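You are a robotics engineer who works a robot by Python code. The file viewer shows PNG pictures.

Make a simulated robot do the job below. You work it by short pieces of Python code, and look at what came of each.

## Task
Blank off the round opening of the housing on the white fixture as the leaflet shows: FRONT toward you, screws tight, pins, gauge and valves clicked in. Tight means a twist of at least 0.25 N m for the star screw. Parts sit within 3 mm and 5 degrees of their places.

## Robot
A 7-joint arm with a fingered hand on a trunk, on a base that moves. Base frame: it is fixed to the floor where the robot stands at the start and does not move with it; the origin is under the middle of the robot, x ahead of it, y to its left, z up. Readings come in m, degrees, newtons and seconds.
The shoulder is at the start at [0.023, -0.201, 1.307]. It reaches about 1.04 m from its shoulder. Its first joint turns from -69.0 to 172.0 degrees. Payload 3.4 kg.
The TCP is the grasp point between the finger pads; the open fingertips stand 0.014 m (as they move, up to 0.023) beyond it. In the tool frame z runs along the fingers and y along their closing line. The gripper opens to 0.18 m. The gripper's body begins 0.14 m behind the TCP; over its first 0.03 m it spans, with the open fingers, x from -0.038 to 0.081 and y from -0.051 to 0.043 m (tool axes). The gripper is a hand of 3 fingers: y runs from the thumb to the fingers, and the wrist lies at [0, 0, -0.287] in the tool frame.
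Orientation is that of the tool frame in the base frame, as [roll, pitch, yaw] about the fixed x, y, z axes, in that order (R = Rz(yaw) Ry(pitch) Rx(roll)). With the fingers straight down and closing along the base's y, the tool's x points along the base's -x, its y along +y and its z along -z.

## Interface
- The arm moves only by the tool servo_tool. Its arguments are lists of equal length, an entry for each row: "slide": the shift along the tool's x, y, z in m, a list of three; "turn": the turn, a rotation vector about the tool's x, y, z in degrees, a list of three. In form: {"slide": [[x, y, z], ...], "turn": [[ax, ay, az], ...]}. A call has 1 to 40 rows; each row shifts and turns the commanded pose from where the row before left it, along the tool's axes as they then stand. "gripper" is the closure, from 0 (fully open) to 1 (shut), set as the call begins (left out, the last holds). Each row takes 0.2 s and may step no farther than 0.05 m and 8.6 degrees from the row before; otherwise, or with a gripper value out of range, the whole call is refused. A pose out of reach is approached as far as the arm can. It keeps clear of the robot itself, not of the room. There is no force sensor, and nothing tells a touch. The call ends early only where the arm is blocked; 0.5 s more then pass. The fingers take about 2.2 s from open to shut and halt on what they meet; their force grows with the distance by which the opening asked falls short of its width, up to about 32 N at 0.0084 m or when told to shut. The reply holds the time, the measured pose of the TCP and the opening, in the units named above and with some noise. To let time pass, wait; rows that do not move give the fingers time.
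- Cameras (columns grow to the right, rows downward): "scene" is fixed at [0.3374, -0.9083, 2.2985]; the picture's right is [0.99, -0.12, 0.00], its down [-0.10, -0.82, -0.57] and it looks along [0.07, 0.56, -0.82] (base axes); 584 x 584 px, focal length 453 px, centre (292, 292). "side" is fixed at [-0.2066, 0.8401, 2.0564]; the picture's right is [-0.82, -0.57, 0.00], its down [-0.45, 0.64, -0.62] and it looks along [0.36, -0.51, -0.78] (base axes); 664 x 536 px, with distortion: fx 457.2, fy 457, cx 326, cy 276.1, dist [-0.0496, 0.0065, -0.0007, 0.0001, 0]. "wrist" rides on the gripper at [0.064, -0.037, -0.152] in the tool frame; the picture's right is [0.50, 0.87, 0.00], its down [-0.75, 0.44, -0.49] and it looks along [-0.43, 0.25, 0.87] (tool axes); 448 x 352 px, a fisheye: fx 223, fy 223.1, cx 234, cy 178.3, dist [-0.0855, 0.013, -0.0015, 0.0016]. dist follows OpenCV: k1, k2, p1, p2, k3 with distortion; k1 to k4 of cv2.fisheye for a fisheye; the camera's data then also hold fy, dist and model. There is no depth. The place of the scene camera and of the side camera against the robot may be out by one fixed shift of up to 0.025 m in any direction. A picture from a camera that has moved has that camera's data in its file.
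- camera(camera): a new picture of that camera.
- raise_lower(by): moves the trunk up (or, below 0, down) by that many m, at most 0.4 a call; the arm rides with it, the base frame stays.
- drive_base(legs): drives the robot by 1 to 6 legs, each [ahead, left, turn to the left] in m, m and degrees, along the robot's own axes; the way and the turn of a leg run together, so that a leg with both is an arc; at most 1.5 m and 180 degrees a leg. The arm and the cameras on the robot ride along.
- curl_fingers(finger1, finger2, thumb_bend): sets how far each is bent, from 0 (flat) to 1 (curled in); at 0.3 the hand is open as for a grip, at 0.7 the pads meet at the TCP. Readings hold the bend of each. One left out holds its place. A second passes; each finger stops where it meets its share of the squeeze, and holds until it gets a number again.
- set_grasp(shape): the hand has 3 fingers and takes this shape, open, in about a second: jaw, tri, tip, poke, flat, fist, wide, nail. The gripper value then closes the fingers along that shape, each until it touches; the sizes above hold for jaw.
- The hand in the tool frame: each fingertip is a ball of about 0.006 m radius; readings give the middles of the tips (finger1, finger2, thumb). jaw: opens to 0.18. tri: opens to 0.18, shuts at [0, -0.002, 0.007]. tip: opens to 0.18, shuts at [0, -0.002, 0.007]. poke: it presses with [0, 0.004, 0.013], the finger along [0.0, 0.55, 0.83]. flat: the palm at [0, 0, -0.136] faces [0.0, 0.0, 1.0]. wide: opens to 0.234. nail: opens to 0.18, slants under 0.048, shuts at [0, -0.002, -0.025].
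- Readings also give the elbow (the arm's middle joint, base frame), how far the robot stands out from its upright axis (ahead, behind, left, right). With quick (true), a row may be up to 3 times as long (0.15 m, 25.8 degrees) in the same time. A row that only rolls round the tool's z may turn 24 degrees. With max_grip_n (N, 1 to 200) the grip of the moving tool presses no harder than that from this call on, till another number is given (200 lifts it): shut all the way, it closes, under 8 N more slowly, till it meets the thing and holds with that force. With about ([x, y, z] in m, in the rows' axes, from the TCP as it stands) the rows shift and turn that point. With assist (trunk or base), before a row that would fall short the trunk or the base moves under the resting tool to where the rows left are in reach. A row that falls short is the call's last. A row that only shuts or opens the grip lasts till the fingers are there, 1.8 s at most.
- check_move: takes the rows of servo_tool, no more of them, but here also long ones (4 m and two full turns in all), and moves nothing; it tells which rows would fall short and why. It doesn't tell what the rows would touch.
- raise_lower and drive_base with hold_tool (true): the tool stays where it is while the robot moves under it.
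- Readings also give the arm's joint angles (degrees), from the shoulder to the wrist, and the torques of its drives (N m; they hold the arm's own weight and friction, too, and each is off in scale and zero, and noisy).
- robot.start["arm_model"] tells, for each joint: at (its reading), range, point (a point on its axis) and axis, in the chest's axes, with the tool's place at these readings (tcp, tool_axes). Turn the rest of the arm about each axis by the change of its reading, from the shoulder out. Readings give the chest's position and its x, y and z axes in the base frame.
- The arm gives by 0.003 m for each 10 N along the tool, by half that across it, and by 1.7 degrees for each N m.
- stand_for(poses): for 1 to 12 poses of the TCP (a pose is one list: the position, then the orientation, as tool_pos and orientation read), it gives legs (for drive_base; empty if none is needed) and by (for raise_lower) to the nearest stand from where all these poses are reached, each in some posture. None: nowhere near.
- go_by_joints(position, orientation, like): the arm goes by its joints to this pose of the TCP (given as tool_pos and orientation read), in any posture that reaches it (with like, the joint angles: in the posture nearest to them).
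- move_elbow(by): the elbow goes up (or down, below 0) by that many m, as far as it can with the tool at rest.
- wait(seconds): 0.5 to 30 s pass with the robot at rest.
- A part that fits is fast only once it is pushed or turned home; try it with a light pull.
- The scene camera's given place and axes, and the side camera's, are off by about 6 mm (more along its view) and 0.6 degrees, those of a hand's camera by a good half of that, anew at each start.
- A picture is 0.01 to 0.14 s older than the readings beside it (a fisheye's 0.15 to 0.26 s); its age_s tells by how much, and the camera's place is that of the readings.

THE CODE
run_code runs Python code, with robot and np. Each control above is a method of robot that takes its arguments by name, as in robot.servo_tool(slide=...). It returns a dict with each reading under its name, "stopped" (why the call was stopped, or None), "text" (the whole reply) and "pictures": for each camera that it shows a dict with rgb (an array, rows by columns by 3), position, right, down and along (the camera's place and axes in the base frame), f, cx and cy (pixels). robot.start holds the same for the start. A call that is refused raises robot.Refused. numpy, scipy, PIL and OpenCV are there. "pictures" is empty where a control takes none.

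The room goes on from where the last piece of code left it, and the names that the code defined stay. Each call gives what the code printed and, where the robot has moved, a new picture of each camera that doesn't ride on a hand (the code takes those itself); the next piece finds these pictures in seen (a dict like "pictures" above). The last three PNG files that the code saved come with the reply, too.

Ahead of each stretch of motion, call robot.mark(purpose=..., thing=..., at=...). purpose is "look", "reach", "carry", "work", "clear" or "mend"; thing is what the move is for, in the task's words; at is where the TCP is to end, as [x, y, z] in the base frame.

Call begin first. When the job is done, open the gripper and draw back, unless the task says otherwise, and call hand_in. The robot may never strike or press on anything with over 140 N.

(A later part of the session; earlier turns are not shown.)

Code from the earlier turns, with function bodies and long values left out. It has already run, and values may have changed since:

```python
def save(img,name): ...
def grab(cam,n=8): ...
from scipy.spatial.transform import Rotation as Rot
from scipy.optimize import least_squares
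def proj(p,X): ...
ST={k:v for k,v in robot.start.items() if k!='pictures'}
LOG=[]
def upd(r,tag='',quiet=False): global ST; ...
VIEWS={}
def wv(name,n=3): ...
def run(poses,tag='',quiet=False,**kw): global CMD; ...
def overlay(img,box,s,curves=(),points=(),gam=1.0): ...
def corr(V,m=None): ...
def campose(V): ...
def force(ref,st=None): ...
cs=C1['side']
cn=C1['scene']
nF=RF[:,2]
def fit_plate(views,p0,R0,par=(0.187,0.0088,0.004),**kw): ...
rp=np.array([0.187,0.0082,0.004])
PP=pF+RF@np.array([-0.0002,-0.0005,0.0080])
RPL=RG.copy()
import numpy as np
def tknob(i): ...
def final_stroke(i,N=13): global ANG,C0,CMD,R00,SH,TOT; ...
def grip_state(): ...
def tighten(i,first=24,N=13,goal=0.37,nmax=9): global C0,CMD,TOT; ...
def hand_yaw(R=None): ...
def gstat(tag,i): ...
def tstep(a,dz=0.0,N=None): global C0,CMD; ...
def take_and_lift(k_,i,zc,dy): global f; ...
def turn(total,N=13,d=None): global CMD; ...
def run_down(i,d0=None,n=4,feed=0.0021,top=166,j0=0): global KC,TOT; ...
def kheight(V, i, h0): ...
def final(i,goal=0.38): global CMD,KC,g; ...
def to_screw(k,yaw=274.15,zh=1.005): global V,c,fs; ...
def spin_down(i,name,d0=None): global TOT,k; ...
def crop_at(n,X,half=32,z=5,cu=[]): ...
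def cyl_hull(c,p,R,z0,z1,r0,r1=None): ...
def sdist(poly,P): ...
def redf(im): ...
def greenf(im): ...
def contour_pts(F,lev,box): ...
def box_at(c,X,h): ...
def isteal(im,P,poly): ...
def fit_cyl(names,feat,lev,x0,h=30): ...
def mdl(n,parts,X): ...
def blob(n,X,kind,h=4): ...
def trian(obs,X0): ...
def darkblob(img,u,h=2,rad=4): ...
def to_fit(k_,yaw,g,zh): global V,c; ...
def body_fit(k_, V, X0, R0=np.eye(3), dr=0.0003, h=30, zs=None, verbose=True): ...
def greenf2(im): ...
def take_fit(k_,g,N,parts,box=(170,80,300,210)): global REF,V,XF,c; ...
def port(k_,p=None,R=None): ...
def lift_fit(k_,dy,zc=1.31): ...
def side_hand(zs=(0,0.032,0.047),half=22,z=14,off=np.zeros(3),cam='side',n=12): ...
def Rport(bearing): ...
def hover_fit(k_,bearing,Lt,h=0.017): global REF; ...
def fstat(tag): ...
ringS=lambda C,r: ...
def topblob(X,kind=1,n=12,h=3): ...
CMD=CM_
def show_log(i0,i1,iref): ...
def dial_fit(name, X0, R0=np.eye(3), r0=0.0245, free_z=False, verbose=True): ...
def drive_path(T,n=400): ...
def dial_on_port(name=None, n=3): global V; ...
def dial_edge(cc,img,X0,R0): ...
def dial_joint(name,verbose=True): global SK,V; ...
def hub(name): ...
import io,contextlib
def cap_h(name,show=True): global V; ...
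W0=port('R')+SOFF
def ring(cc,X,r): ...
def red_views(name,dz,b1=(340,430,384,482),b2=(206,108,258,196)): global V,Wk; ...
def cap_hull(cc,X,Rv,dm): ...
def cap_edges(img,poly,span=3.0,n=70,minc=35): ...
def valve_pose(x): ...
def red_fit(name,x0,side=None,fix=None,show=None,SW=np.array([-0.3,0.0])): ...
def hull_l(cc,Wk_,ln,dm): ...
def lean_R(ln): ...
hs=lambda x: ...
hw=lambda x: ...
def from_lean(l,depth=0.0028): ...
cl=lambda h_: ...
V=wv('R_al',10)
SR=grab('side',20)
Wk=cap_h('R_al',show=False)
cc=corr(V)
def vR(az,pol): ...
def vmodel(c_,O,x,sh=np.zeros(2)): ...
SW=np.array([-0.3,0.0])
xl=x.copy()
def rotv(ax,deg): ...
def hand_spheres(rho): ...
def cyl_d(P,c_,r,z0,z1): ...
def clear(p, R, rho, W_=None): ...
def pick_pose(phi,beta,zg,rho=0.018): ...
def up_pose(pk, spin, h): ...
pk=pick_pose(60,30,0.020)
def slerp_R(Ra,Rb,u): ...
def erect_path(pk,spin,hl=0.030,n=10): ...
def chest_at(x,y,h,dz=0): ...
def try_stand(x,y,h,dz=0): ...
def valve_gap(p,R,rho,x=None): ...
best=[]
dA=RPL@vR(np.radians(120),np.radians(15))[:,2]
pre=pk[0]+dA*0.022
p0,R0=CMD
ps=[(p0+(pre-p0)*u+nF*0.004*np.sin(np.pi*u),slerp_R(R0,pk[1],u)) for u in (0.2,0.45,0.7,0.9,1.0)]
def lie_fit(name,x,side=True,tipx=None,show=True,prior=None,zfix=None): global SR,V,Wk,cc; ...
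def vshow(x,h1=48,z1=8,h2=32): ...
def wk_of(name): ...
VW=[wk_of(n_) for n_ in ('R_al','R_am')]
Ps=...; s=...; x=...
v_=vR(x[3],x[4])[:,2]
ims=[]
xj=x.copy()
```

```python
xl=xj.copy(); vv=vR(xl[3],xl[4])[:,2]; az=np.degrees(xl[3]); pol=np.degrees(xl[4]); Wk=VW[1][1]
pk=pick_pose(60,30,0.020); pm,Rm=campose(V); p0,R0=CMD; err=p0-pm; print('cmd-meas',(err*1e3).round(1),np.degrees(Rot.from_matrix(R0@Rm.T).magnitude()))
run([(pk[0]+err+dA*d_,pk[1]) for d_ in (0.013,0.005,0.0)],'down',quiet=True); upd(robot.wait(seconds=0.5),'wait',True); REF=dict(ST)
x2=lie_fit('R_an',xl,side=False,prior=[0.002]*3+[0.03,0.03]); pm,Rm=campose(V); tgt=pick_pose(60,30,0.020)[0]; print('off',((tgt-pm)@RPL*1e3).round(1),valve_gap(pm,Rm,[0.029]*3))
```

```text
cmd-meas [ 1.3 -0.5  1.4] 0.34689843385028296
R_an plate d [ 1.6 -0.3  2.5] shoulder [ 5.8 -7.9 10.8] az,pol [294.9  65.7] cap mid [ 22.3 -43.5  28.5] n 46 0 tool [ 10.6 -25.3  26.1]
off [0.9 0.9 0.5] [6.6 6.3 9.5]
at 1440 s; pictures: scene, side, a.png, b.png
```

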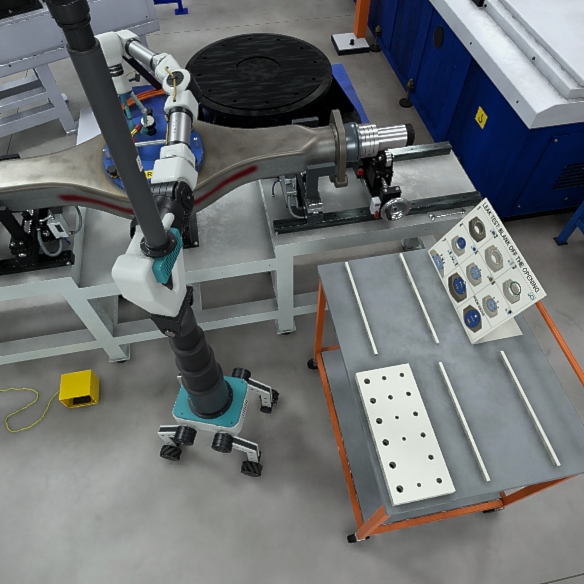

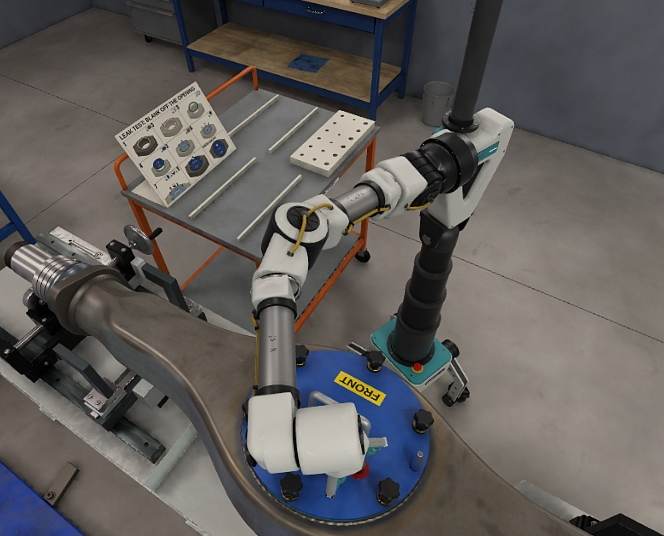

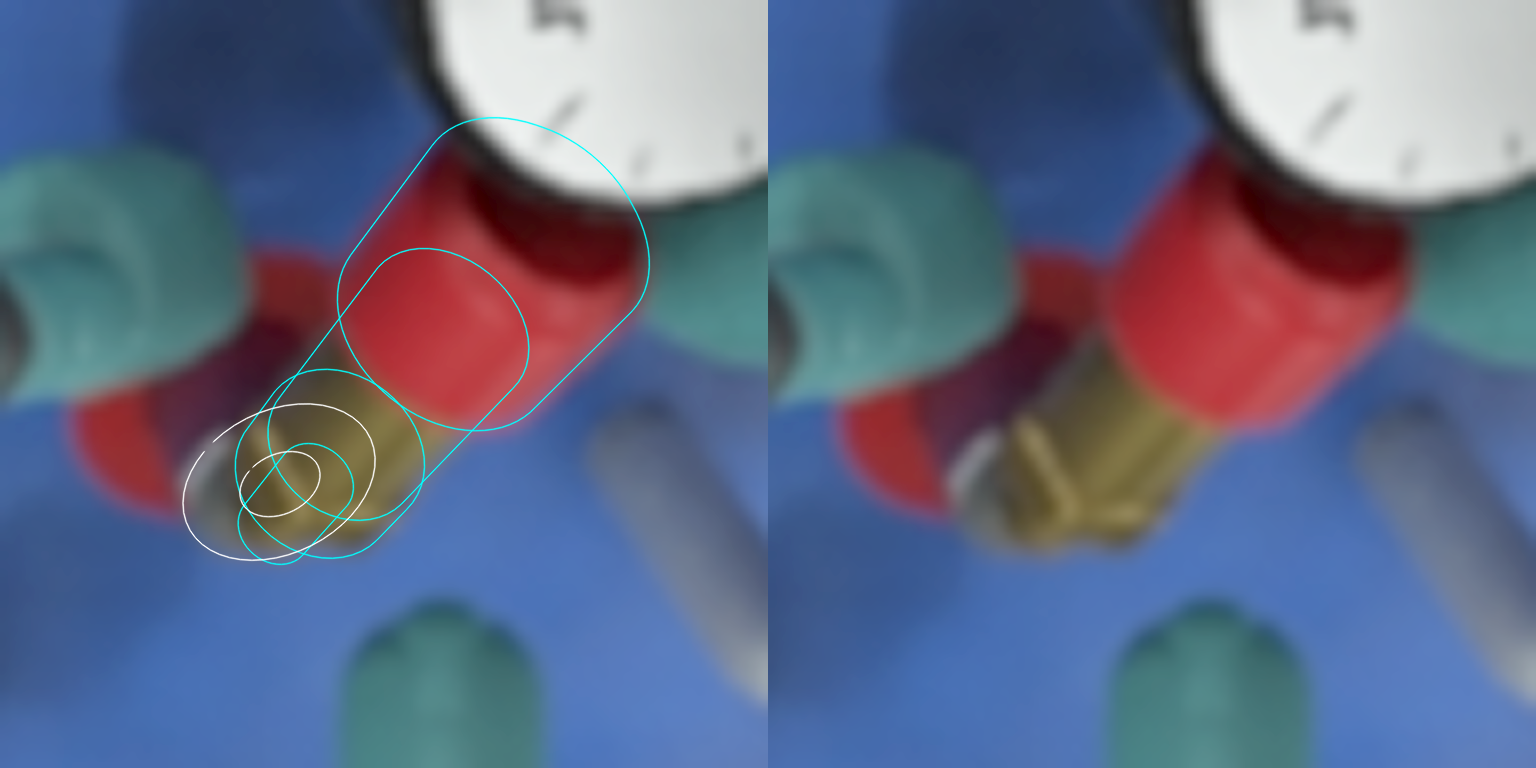

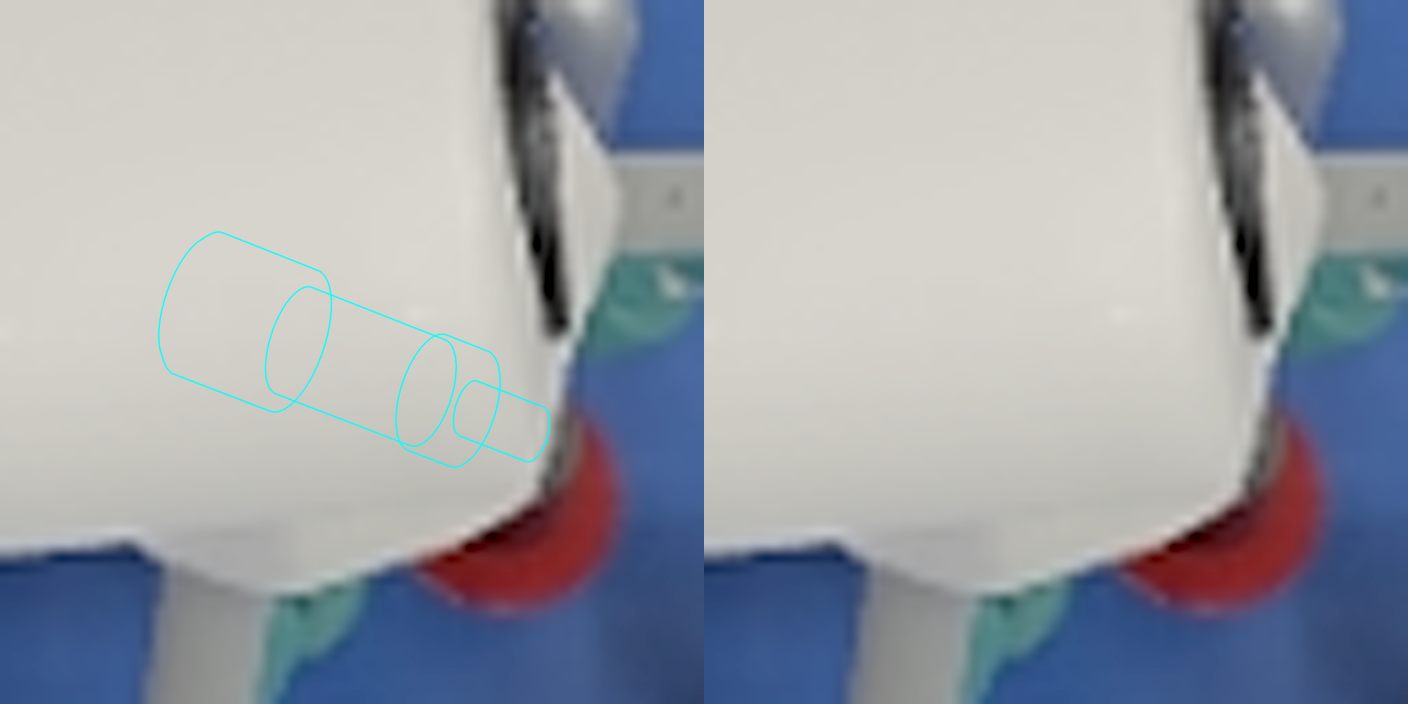

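```python
p0,R0=CMD; p1=p0+RPL@np.array([0.0013,0.0006,0])
run([(p1,R0)]*6,'close',quiet=True,gripper=0.9,max_grip_n=5); tp=np.array(ST['fingertips']); print(ST['grip_width'],(tp*1e3).round(1).tolist(),np.hypot(tp[:,0],tp[:,1]).round(4),force(REF),ST['time_s'])
x3=lie_fit('R_ao',x2,side=False,prior=[0.002]*3+[0.05,0.05])
def in_hand(x):
    pm,Rm=campose(V); v_=Rm.T@RPL@vR(x[3],x[4])[:,2]; sh=Rm.T@(Wk+RPL@x[:3]-pm); print('in hand: shoulder',(sh*1e3).round(1),'axis',v_.round(3),'phi',round(np.degrees(np.arccos(-v_[2])),1)); return sh,v_
in_hand(x3)
```

```text
0.0175 [[6.7, 5.7, 4.8], [-5.7, 3.6, 3.5], [-0.2, -12.2, 6.1]] [0.0088 0.0067 0.0122] [-8.76  3.93  8.56 -0.02  0.    0.1 ] 1442.2
R_ao plate d [2.2 0.8 1.1] shoulder [ 7.6 -9.2  7.7] az,pol [298.4  62.3] cap mid [ 25.7 -42.7  27.7] n 49 0 tool [ 14.6 -19.7  32.1]
in hand: shoulder [-10.2  -6.8  24.6] axis [ 0.813 -0.014 -0.583] phi 54.4
at 1444 s; pictures: scene, side, a.png, b.png
```

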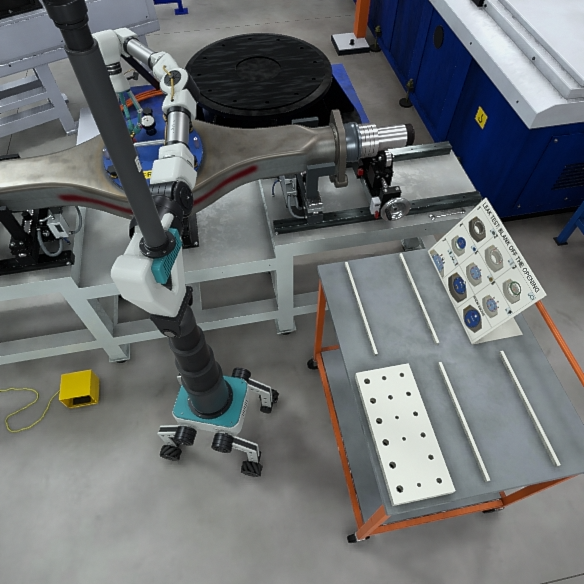

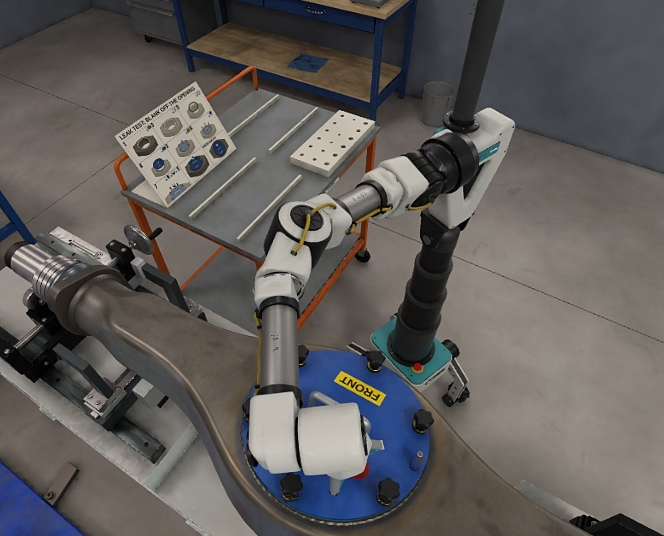

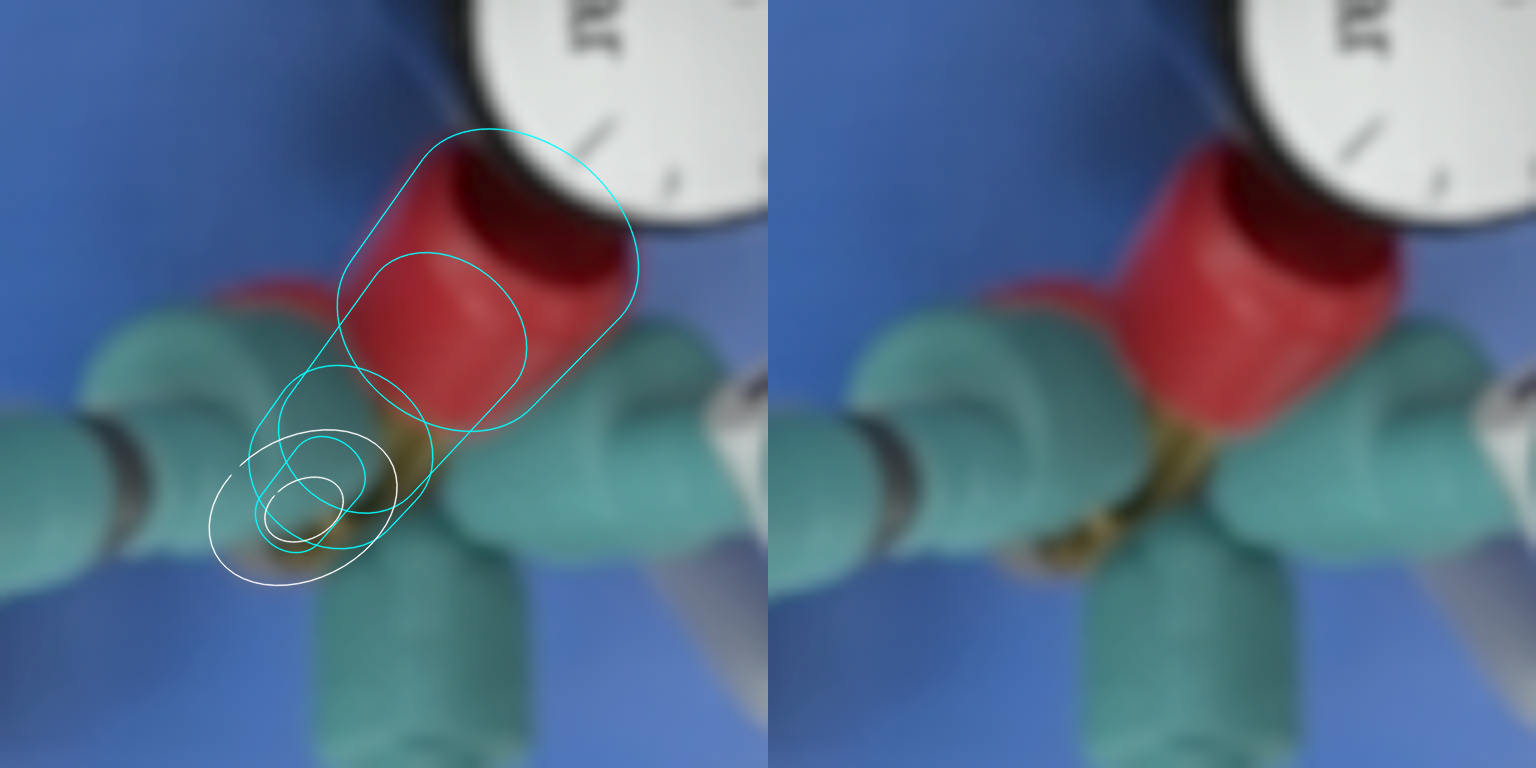

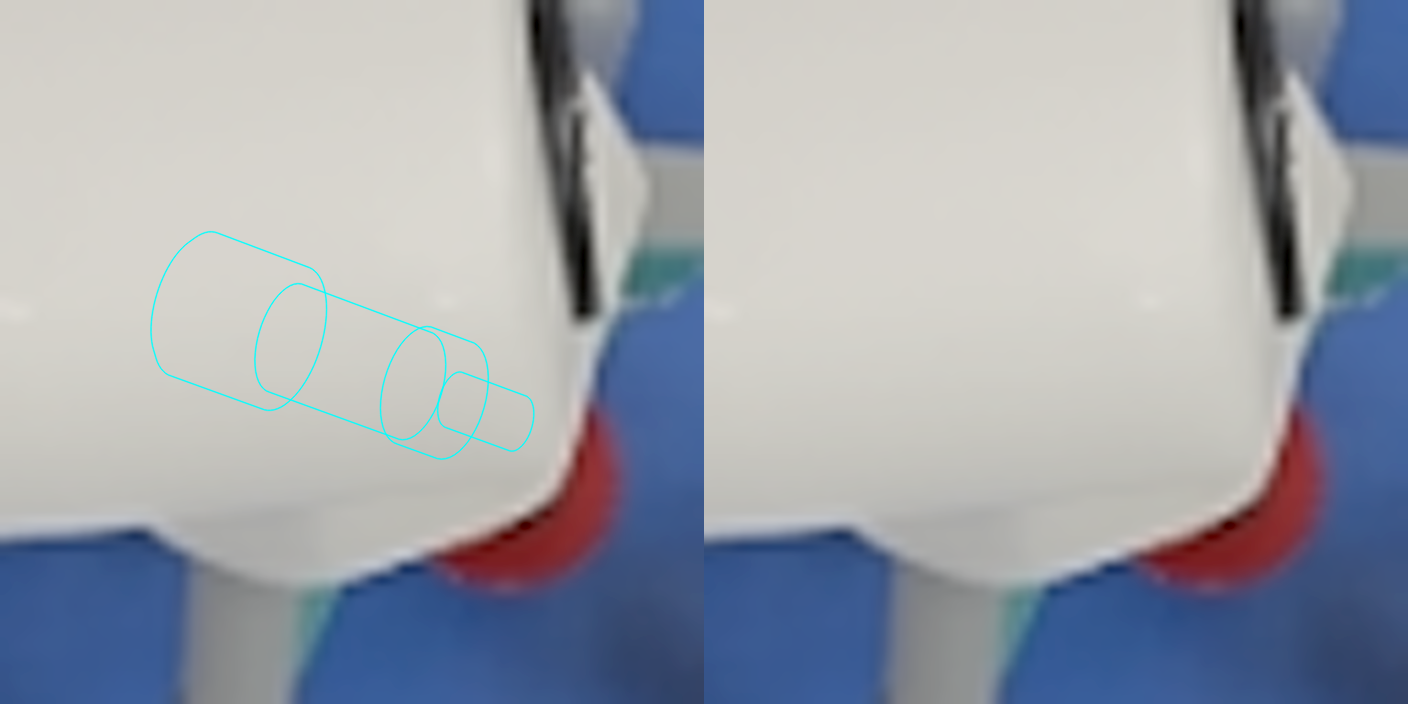

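```python
upd(robot.curl_fingers(finger1=0.60,finger2=0.60,thumb_bend=0.60),'open',True); tp=np.array(ST['fingertips']); print(ST['grip_width'],np.hypot(tp[:,0],tp[:,1]).round(4),ST['bend'],force(REF)); upd(robot.wait(seconds=0.5),'wait',True)
x3=lie_fit('R_ap',x2,side=False,prior=[0.002]*3+[0.05,0.05]); in_hand(x3); REF=dict(ST)
bb=[]
for t,s_ in LOG[-160:]:
    if 'bend' in s_ and s_['shape']=='jaw':
        tp=np.array(s_['fingertips']); r_=np.hypot(tp[:,0],tp[:,1])
        if np.ptp(r_)<0.002 and tp[:,2].min()>0.006: bb+=list(zip(s_['bend'],r_))
bb=np.array(bb); pf=np.polyfit(bb[:,1],bb[:,0],1); print(pf,[(r_,round(np.polyval(pf,r_),3)) for r_ in (0.010,0.012,0.014,0.016,0.018,0.02,0.03)])
```

```text
0.0345 [0.0274 0.0279 0.0288] [0.6, 0.61, 0.6] [ 0.26 -0.1   0.25 -0.02  0.02  0.07]
R_ap plate d [1.5 0.  1.3] shoulder [ 8.9 -7.7 11.7] az,pol [306.7  74.2] cap mid [ 33.6 -40.9  23.4] n 52 0 tool [ 12.3 -24.4  26.8]
in hand: shoulder [-16.2  -7.   14.4] axis [ 0.844 -0.237 -0.482] phi 61.2
[-4.378   0.7264] [(0.01, np.float64(0.683)), (0.012, np.float64(0.674)), (0.014, np.float64(0.665)), (0.016, np.float64(0.656)), (0.018, np.float64(0.648)), (0.02, np.float64(0.639)), (0.03, np.float64(0.595))]
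at 1449 s; pictures: scene, side, a.png, b.png
```

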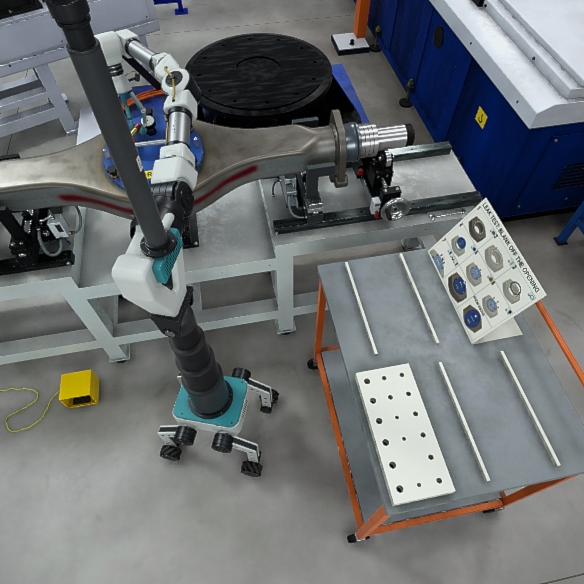

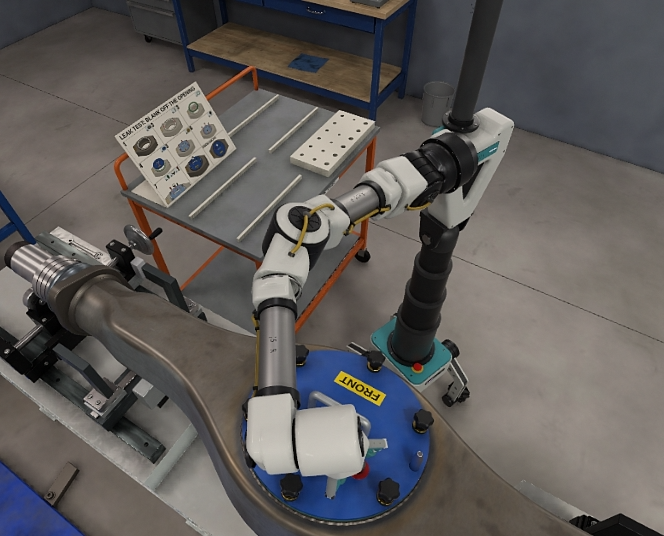

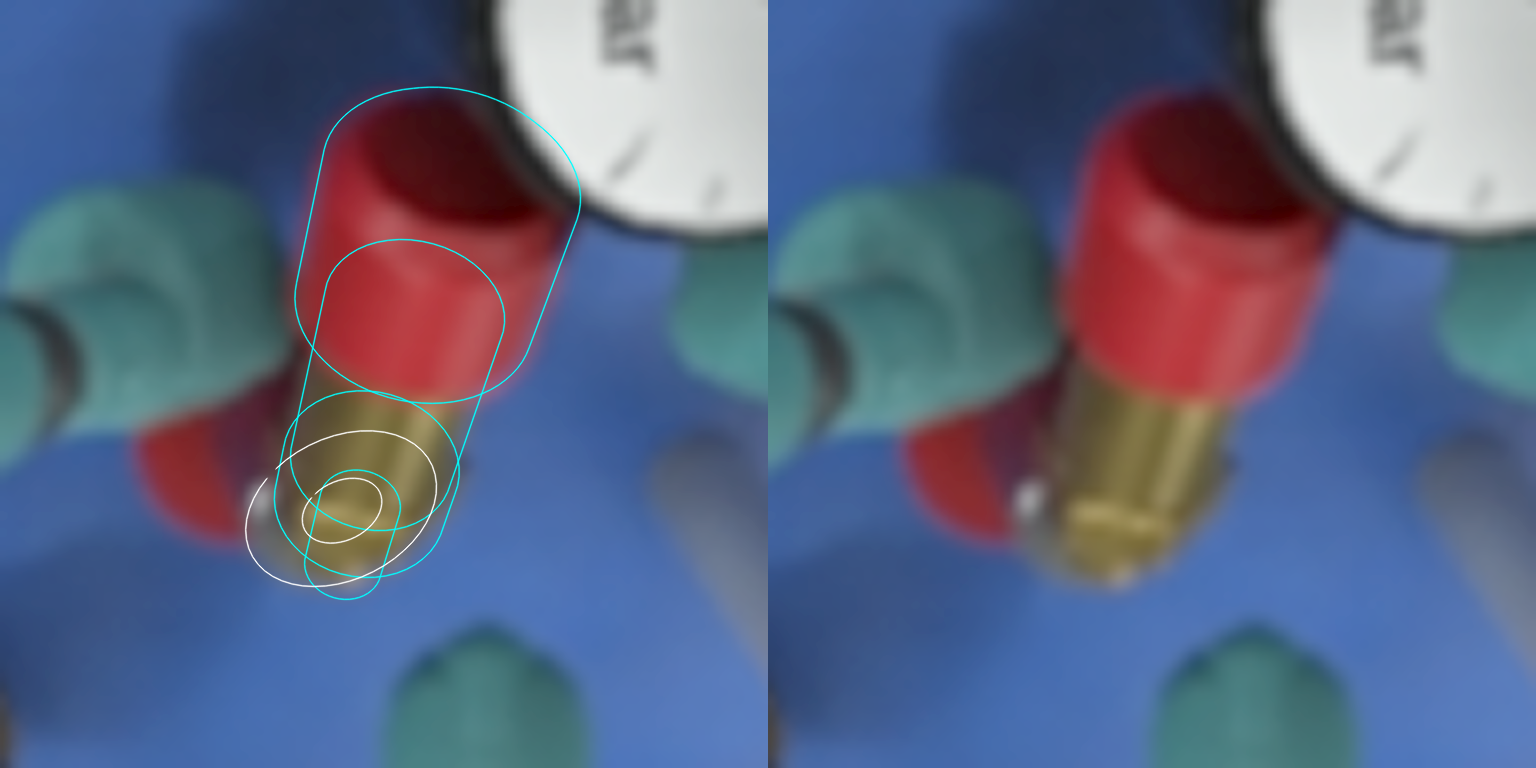

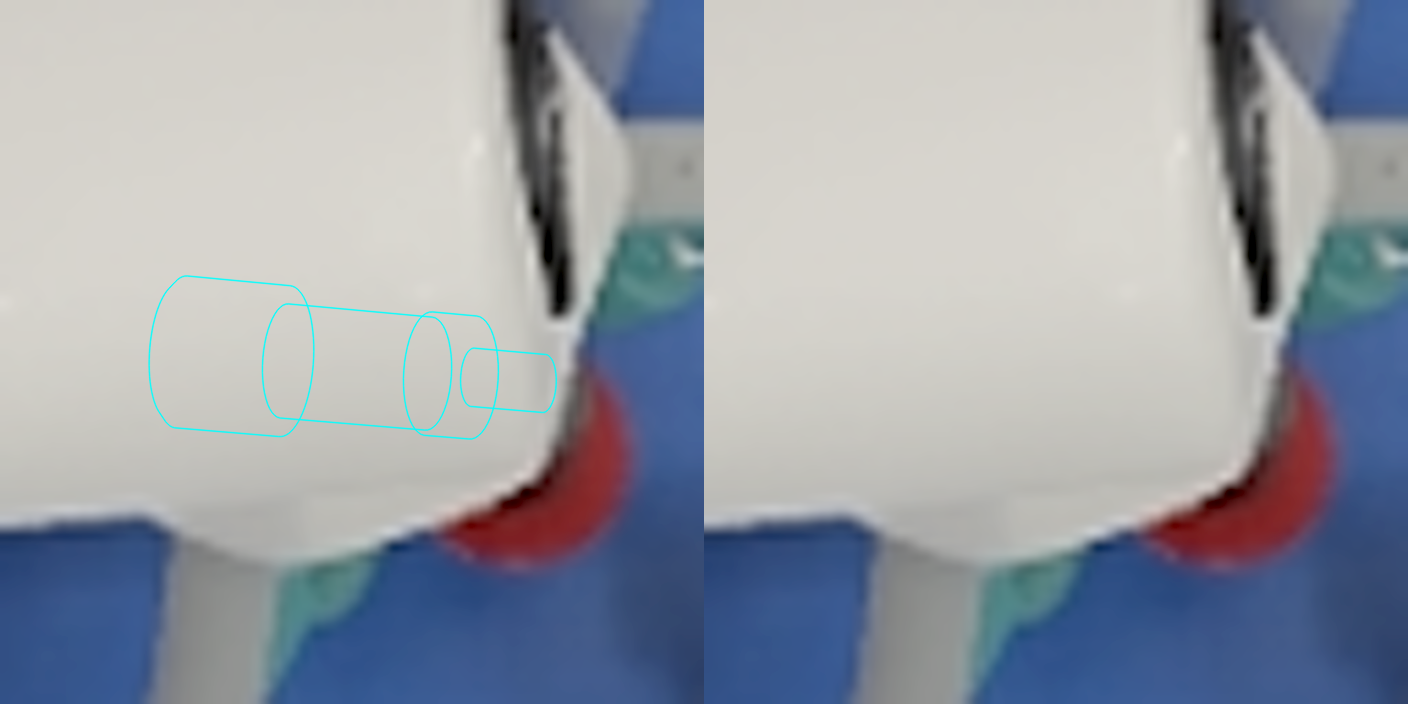

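```python
for i in list(range(22,32))+list(range(35,45)):
    t,s_=LOG[i]; tp=np.array(s_['fingertips']); print(i,t,s_['shape'],s_['grip_width'],s_['bend'],(tp*1e3).round(1).tolist(),s_['tool_pos'][2])
x3=lie_fit('R_ap',x3,side=False,prior=[0.003,0.003,0.001,0.1,0.1]); x3[2]=0.0105; x3=lie_fit('R_ap',x3,side=False,prior=[0.003,0.003,0.0005,0.1,0.1]); in_hand(x3)
SC=grab('scene',12); u=proj(cn,(Wk+RPL@x3[:3])[None])[0]; print(u)
save(overlay(SC['rgb'],(110,100,180,165),11,[(h_,(0,255,255)) for h_ in vmodel(cn,Wk,x3)],gam=0.7),'b.png')
```

```text
22 to floor jaw 0.0532 [0.58, 0.58, 0.58] [[29.7, 17.1, 7.1], [-28.4, 17.0, 6.4], [0.4, -33.8, 7.0]] 0.0149
23 grip jaw 0.0401 [0.6, 0.6, 0.62] [[25.4, 14.3, 6.9], [-25.0, 16.0, 7.5], [-0.5, -25.6, 7.8]] 0.0141
24 lift jaw 0.0 [0.7, 0.7, 0.7] [[3.6, 4.2, 6.5], [-3.8, 4.1, 7.3], [0.7, -3.7, 6.2]] 0.1121
25 down again jaw 0.0481 [0.6, 0.6, 0.59] [[26.0, 14.7, 7.4], [-25.0, 15.8, 6.7], [-0.2, -29.5, 6.4]] 0.0468
26 wait jaw 0.0481 [0.6, 0.6, 0.59] [[26.0, 14.7, 7.4], [-25.0, 15.8, 6.7], [-0.2, -29.5, 6.4]] 0.0467
27 to floor jaw 0.0481 [0.6, 0.6, 0.59] [[26.0, 14.7, 7.4], [-25.0, 15.8, 6.7], [-0.2, -29.5, 6.4]] 0.0159
28 close jaw 0.0208 [0.69, 0.7, 0.64] [[6.3, 5.9, 5.1], [-4.7, 6.0, 5.7], [-0.1, -19.3, 7.4]] 0.0155
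29 lift jaw 0.0208 [0.69, 0.7, 0.63] [[7.9, 4.7, 4.3], [-6.5, 4.6, 5.9], [0.1, -20.4, 6.9]] 0.1358
30 raise jaw 0.0209 [0.69, 0.7, 0.63] [[7.9, 4.7, 4.3], [-6.5, 4.6, 5.9], [0.1, -20.4, 6.9]] 0.5333
31 raise jaw 0.0209 [0.69, 0.7, 0.63] [[7.9, 4.7, 4.3], [-6.5, 4.6, 5.9], [0.1, -20.4, 6.9]] 0.6159
35 wait jaw 0.0209 [0.69, 0.7, 0.63] [[7.9, 4.7, 4.3], [-5.5, 5.2, 5.9], [0.1, -20.4, 6.9]] 1.111
36 over washer jaw 0.0209 [0.69, 0.7, 0.63] [[7.9, 4.7, 4.3], [-5.5, 5.2, 5.9], [0.1, -20.4, 6.9]] 0.9848
37 wait jaw 0.0209 [0.69, 0.7, 0.63] [[7.9, 4.7, 4.3], [-5.5, 5.2, 5.9], [0.1, -20.4, 6.9]] 0.985
38 into washer jaw 0.0213 [0.69, 0.71, 0.63] [[10.9, 3.9, 5.2], [-2.4, 3.6, 4.8], [-0.1, -21.4, 7.5]] 0.9755
39 unload jaw 0.0211 [0.69, 0.7, 0.63] [[9.4, 3.5, 4.5], [-5.3, 4.5, 6.6], [-0.1, -21.4, 7.5]] 0.9808
40 wait jaw 0.0211 [0.69, 0.7, 0.63] [[9.4, 3.5, 4.5], [-5.3, 4.5, 6.6], [-0.1, -21.4, 7.5]] 0.9798
41 into washer jaw 0.0211 [0.69, 0.7, 0.63] [[9.4, 3.5, 4.5], [-5.3, 4.5, 6.6], [-0.1, -21.4, 7.5]] 0.9752
42 stand jaw 0.021 [0.69, 0.7, 0.63] [[9.4, 3.5, 4.5], [-5.3, 4.5, 6.6], [-0.1, -21.4, 7.5]] 0.9714
43 straighten jaw 0.021 [0.69, 0.7, 0.63] [[9.4, 3.5, 4.5], [-4.2, 4.3, 6.4], [-0.1, -21.4, 7.5]] 0.9707
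44 release fingers 0.0234 [0.66, 0.7, 0.6] [[15.1, 7.4, 4.9], [-4.7, 4.8, 3.8], [0.2, -27.3, 6.5]] 0.9722
R_ap plate d [1.5 0.  1.3] shoulder [ 9.  -7.3 12. ] az,pol [306.2  74.8] cap mid [ 33.5 -40.8  23.3] n 53 0 tool [ 12.3 -24.4  26.8]
R_ap plate d [1.5 0.  1.3] shoulder [ 8.7 -8.1 10.8] az,pol [307.3  73. ] cap mid [ 33.6 -40.8  23.4] n 51 0 tool [ 12.3 -24.4  26.8]
in hand: shoulder [-15.8  -7.2  15.3] axis [ 0.833 -0.234 -0.501] phi 59.9
[130.185  133.8684]
at 1449 s; pictures: a.png, b.png
```

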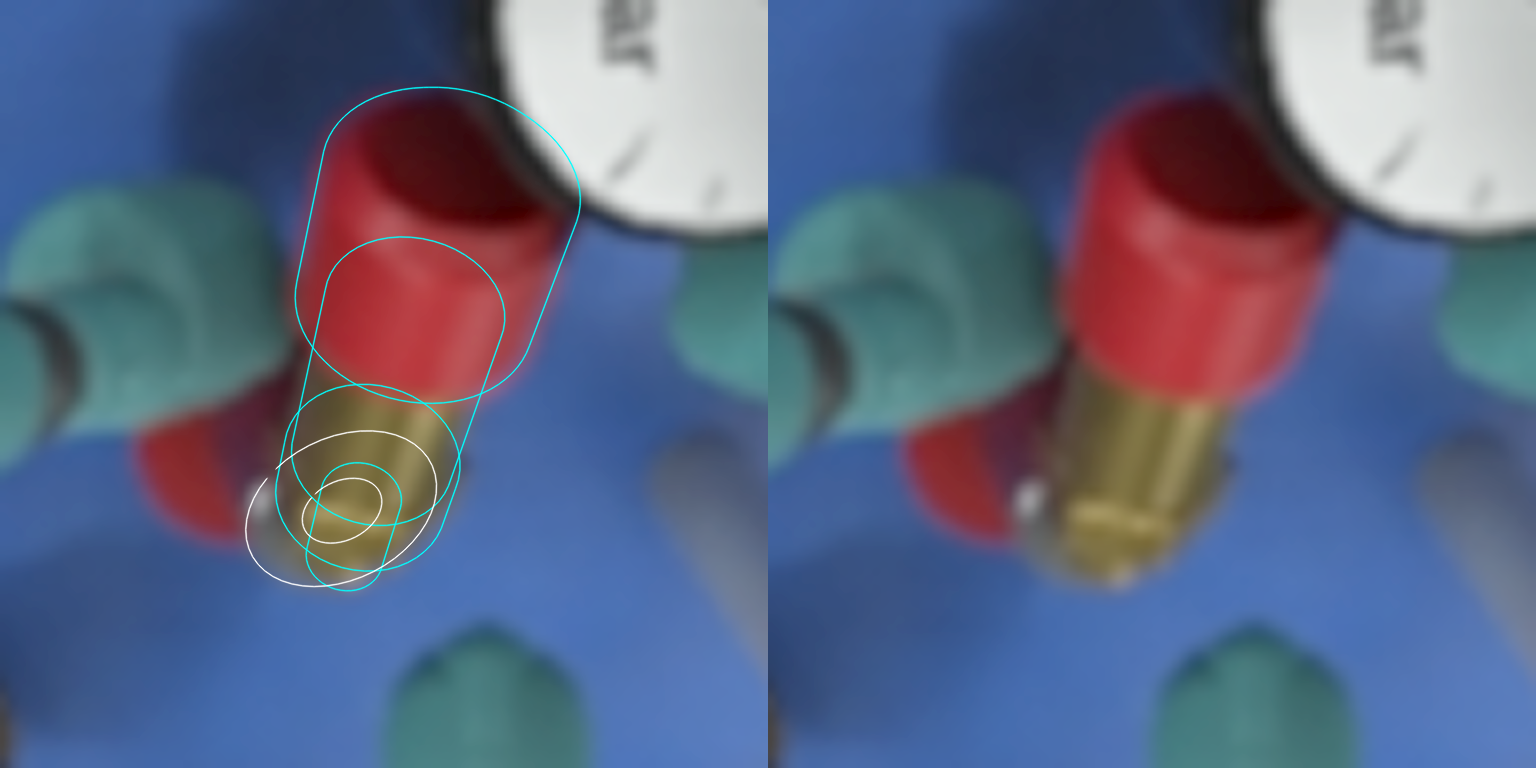

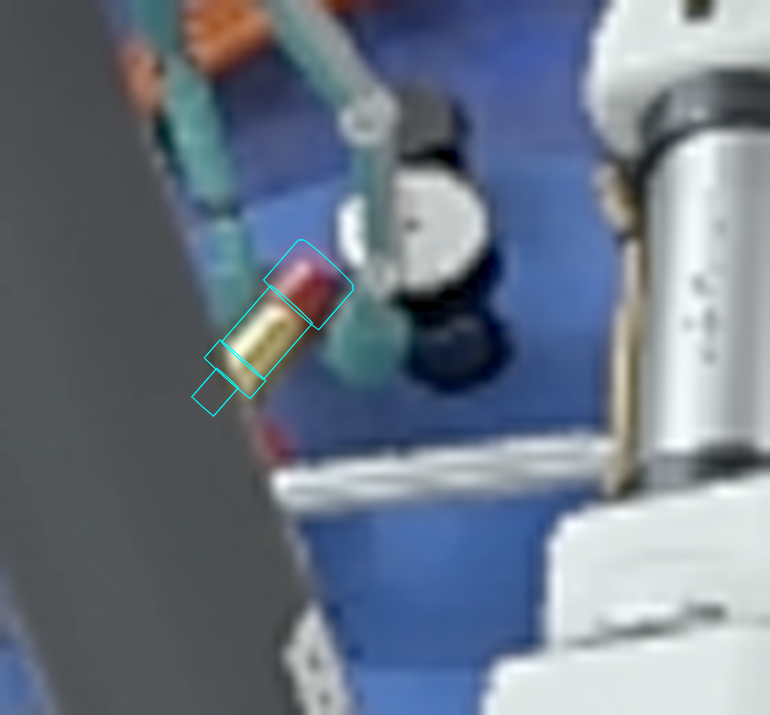

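```python
xl=x3.copy(); vv=vR(xl[3],xl[4])[:,2]; az=np.degrees(xl[3]); pol=np.degrees(xl[4])
def valve_gap(p,R,rho,x=None):
    x=xl if x is None else x; S=hand_spheres(rho); P=(((p+S[:,:3]@R.T)-Wk)@RPL-x[:3])@vR(x[3],x[4])
    d=np.min([cyl_d(P,(0,0),r_,z0,z1) for z0,z1,r_ in ((-0.012,0,0.004),(0,0.008,0.0095),(0.008,0.033,0.0078),(0.033,0.053,0.011))],axis=0)-S[:,3]
    return (d[:51].reshape(3,17).min(1)*1e3).round(1)
def pick2(phi,beta,zg,y0=-0.0095,z0=0.0055):
    p,R,C=pick_pose(phi,beta,zg); return Wk+RPL@C-R@np.array([0,y0,z0]),R,C
pm,Rm=campose(V); print('now',clear(pm,Rm,[0.028]*3),[valve_gap(pm,Rm,[r_,r_,0.028]) for r_ in (0.028,0.018,0.014,0.012,0.010,0.008)])
for phi in (60,66):
  for beta in (20,30):
    pk=pick2(phi,beta,0.021); print(phi,beta,'turn',round(np.degrees(Rot.from_matrix(pk[1]@Rm.T).magnitude()),1),'shift',((pk[0]-pm)@Rm*1e3).round(1),clear(pk[0],pk[1],[0.013,0.013,0.029]),clear(pk[0],pk[1],[0.008,0.008,0.02])['gauge'],[valve_gap(pk[0],pk[1],[r_,r_,t_]) for r_,t_ in ((0.013,0.029),(0.010,0.023),(0.008,0.020))])
```

```text
now {'plate': 12.7, 'port': 21.8, 'gauge': 5.7, 'green': 67.5, 'knob': 39.8, 'pin': 77.0, 'handle': 36.4} [array([15.5,  9.6,  2.3]), array([9. , 2.6, 2.3]), array([6.6, 0.8, 2.3]), array([ 5.7, -0. ,  2.3]), array([ 4.7, -0.9,  2.3]), array([ 3.2, -1.6,  2.3])]
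60 20 turn 19.9 shift [ 5.  -2.6  0.2] {'plate': 16.6, 'port': 18.7, 'gauge': -7.4, 'green': 71.4, 'knob': 47.9, 'pin': 98.8, 'handle': 36.9} -7.4 [array([0.6, 1.5, 5.7]), array([-1.3,  0.4, -0.2]), array([-2.1, -0.4, -3.2])]
60 30 turn 14.3 shift [ 4.  -3.1 -1.2] {'plate': 11.0, 'port': 20.3, 'gauge': -3.3, 'green': 77.5, 'knob': 50.2, 'pin': 97.9, 'handle': 39.9} -3.8 [array([0.6, 1.5, 5.7]), array([-1.3,  0.4, -0.2]), array([-2.1, -0.4, -3.2])]
66 20 turn 20.5 shift [ 4.4 -2.4  0.3] {'plate': 16.6, 'port': 17.2, 'gauge': -3.8, 'green': 76.3, 'knob': 47.6, 'pin': 97.8, 'handle': 35.8} -4.1 [array([0.1, 1.1, 5.7]), array([-1.7, -0.1, -0.2]), array([-2.6, -0.9, -3.2])]
66 30 turn 15.7 shift [ 3.4 -3.  -1.2] {'plate': 11.0, 'port': 19.0, 'gauge': -2.7, 'green': 81.8, 'knob': 49.8, 'pin': 96.8, 'handle': 38.5} -0.7 [array([0.1, 1.1, 5.7]), array([-1.7, -0.1, -0.2]), array([-2.6, -0.9, -3.2])]
at 1449 s; pictures: none, as the robot has not moved
```

```python
p0,R0=CMD; run([(p0+R0@np.array([0,0.0015,0.001]),R0)],'shift',quiet=True)
def tips(tag):
    tp=np.array(ST['fingertips']); print(tag,ST['grip_width'],ST['bend'],(tp*1e3).round(1).tolist(),'F',(RPL.T@force(REF)[:3]).round(1),ST['time_s'])
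upd(robot.curl_fingers(finger1=0.695,finger2=0.695),'curl',True); tips('fingers')
if np.linalg.norm(force(REF)[:3])<5:
    upd(robot.curl_fingers(thumb_bend=0.645),'curl',True); tips('thumb')
x4=lie_fit('R_aq',np.r_[0.006,-0.007,0.0105,np.radians([298,68])],side=False,prior=[0.003,0.003,0.001,0.1,0.1]); in_hand(x4)
```

```text
fingers 0.0244 [0.65, 0.65, 0.6] [[13.7, 7.8, 8.0], [-14.9, 8.9, 8.6], [-0.2, -28.8, 7.3]] F [-0.  -0.1 -0.1] 1450.9
thumb 0.0134 [0.69, 0.69, 0.64] [[7.8, 3.5, 7.1], [-7.1, 4.7, 8.2], [-0.4, -23.7, 7.3]] F [ 1.8  3.4 -0.2] 1452.4
R_aq plate d [0.9 0.3 1.7] shoulder [  7.9 -10.   10.5] az,pol [309.5  69.4] cap mid [ 33.5 -41.1  25.7] n 53 0 tool [ 11.4 -24.   26.7]
in hand: shoulder [-13.5  -6.9  15.4] axis [ 0.795 -0.225 -0.563] phi 55.7
at 1454 s; pictures: scene, side, a.png, b.png
```

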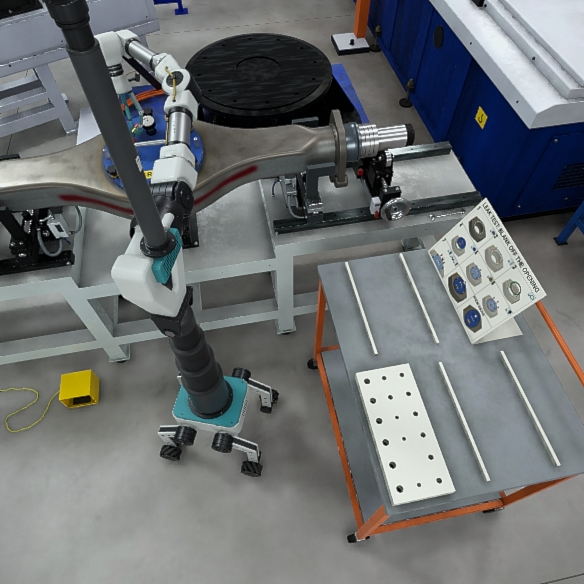

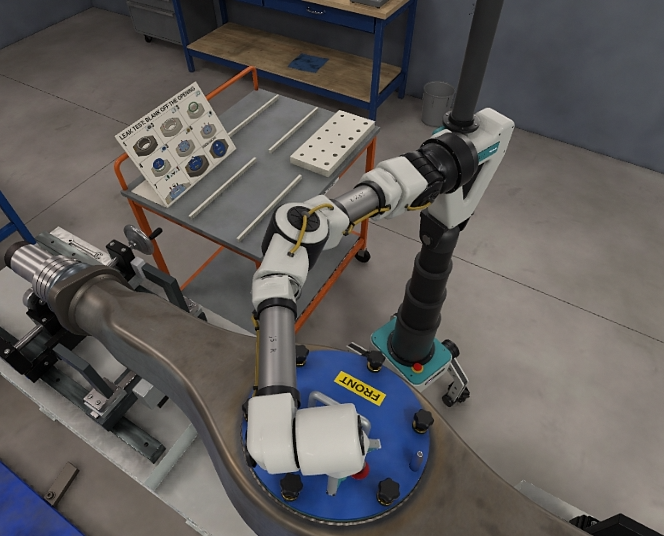

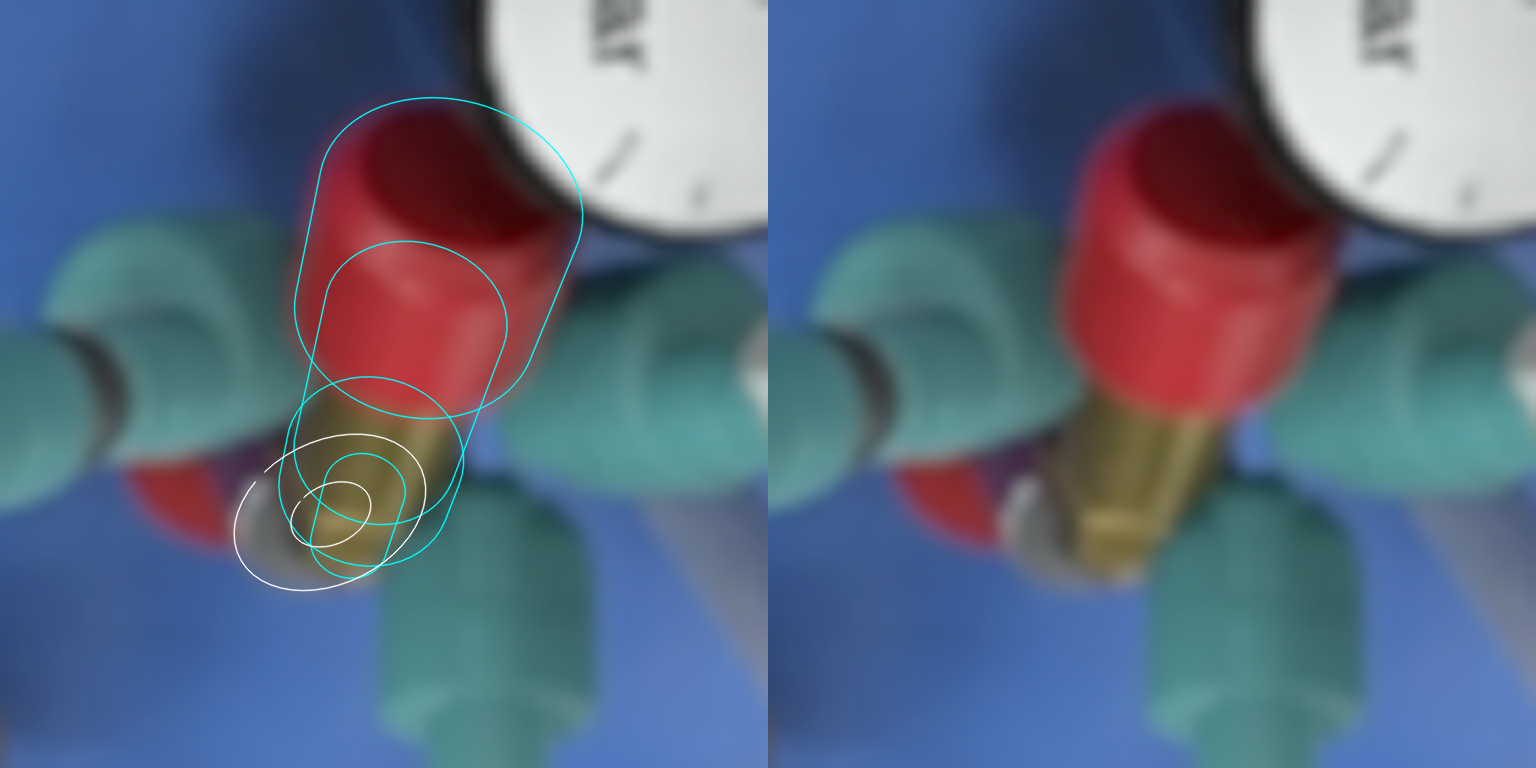

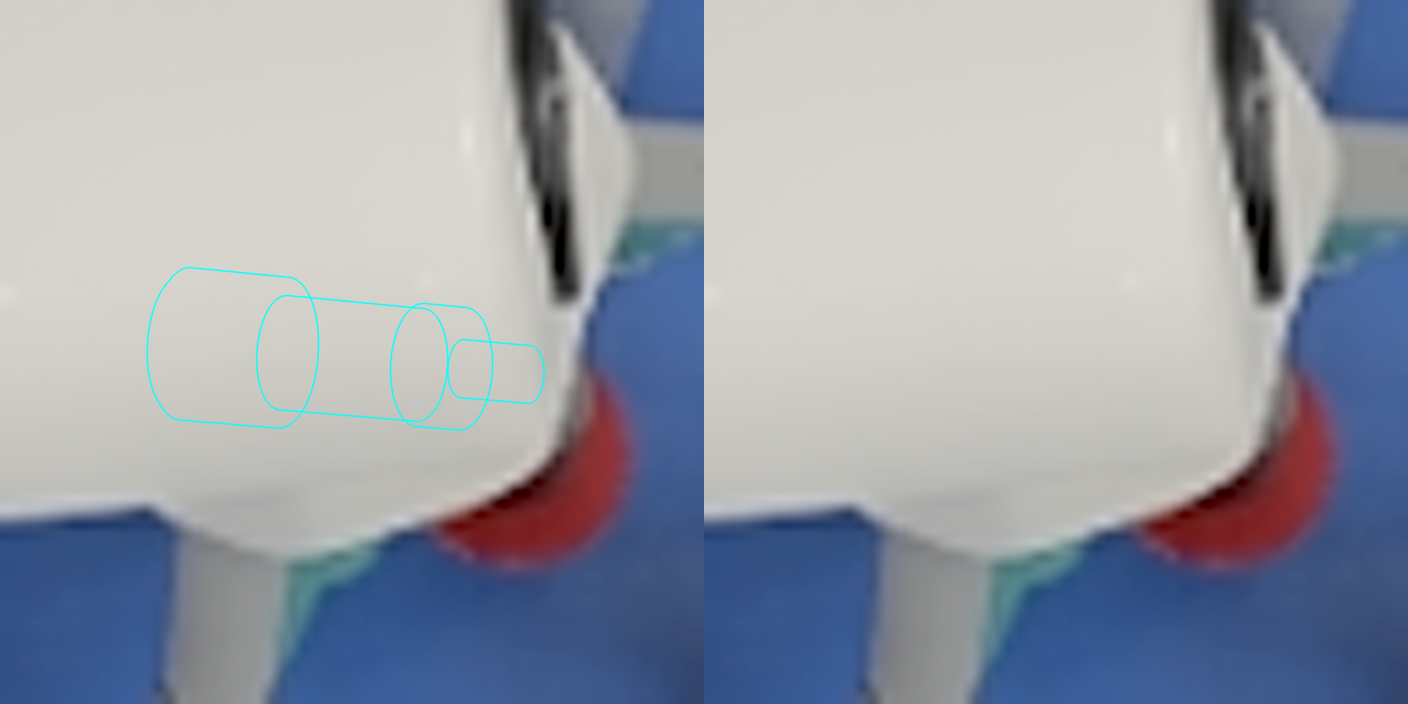

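```python
p0,R0=CMD; bk=RPL@np.array([np.cos(np.radians(100)),np.sin(np.radians(100)),0])
run([(p0+bk*0.002,R0),(p0+bk*0.004,R0),(p0+bk*0.004,R0),(p0+bk*0.004,R0)],'settle',quiet=True); tips('settle')
x4=lie_fit('R_ar',np.r_[0.006,-0.005,0.0105,np.radians([300,68])],side=False,prior=[0.003,0.003,0.002,0.1,0.1]); in_hand(x4)
```

```text
settle 0.0132 [0.69, 0.69, 0.63] [[7.8, 3.5, 7.1], [-7.1, 4.7, 8.2], [-0.4, -23.7, 7.3]] F [0.8 1.7 0.3] 1458.3
R_ar plate d [ 2.1 -0.5  1.1] shoulder [ 6.8 -8.3 10.9] az,pol [308.   71.3] cap mid [ 31.9 -40.4  24.7] n 53 0 tool [  9.6 -20.3  25.8]
in hand: shoulder [-11.4  -6.7  14.1] axis [ 0.818 -0.225 -0.529] phi 58.1
at 1460 s; pictures: scene, side, a.png, b.png
```

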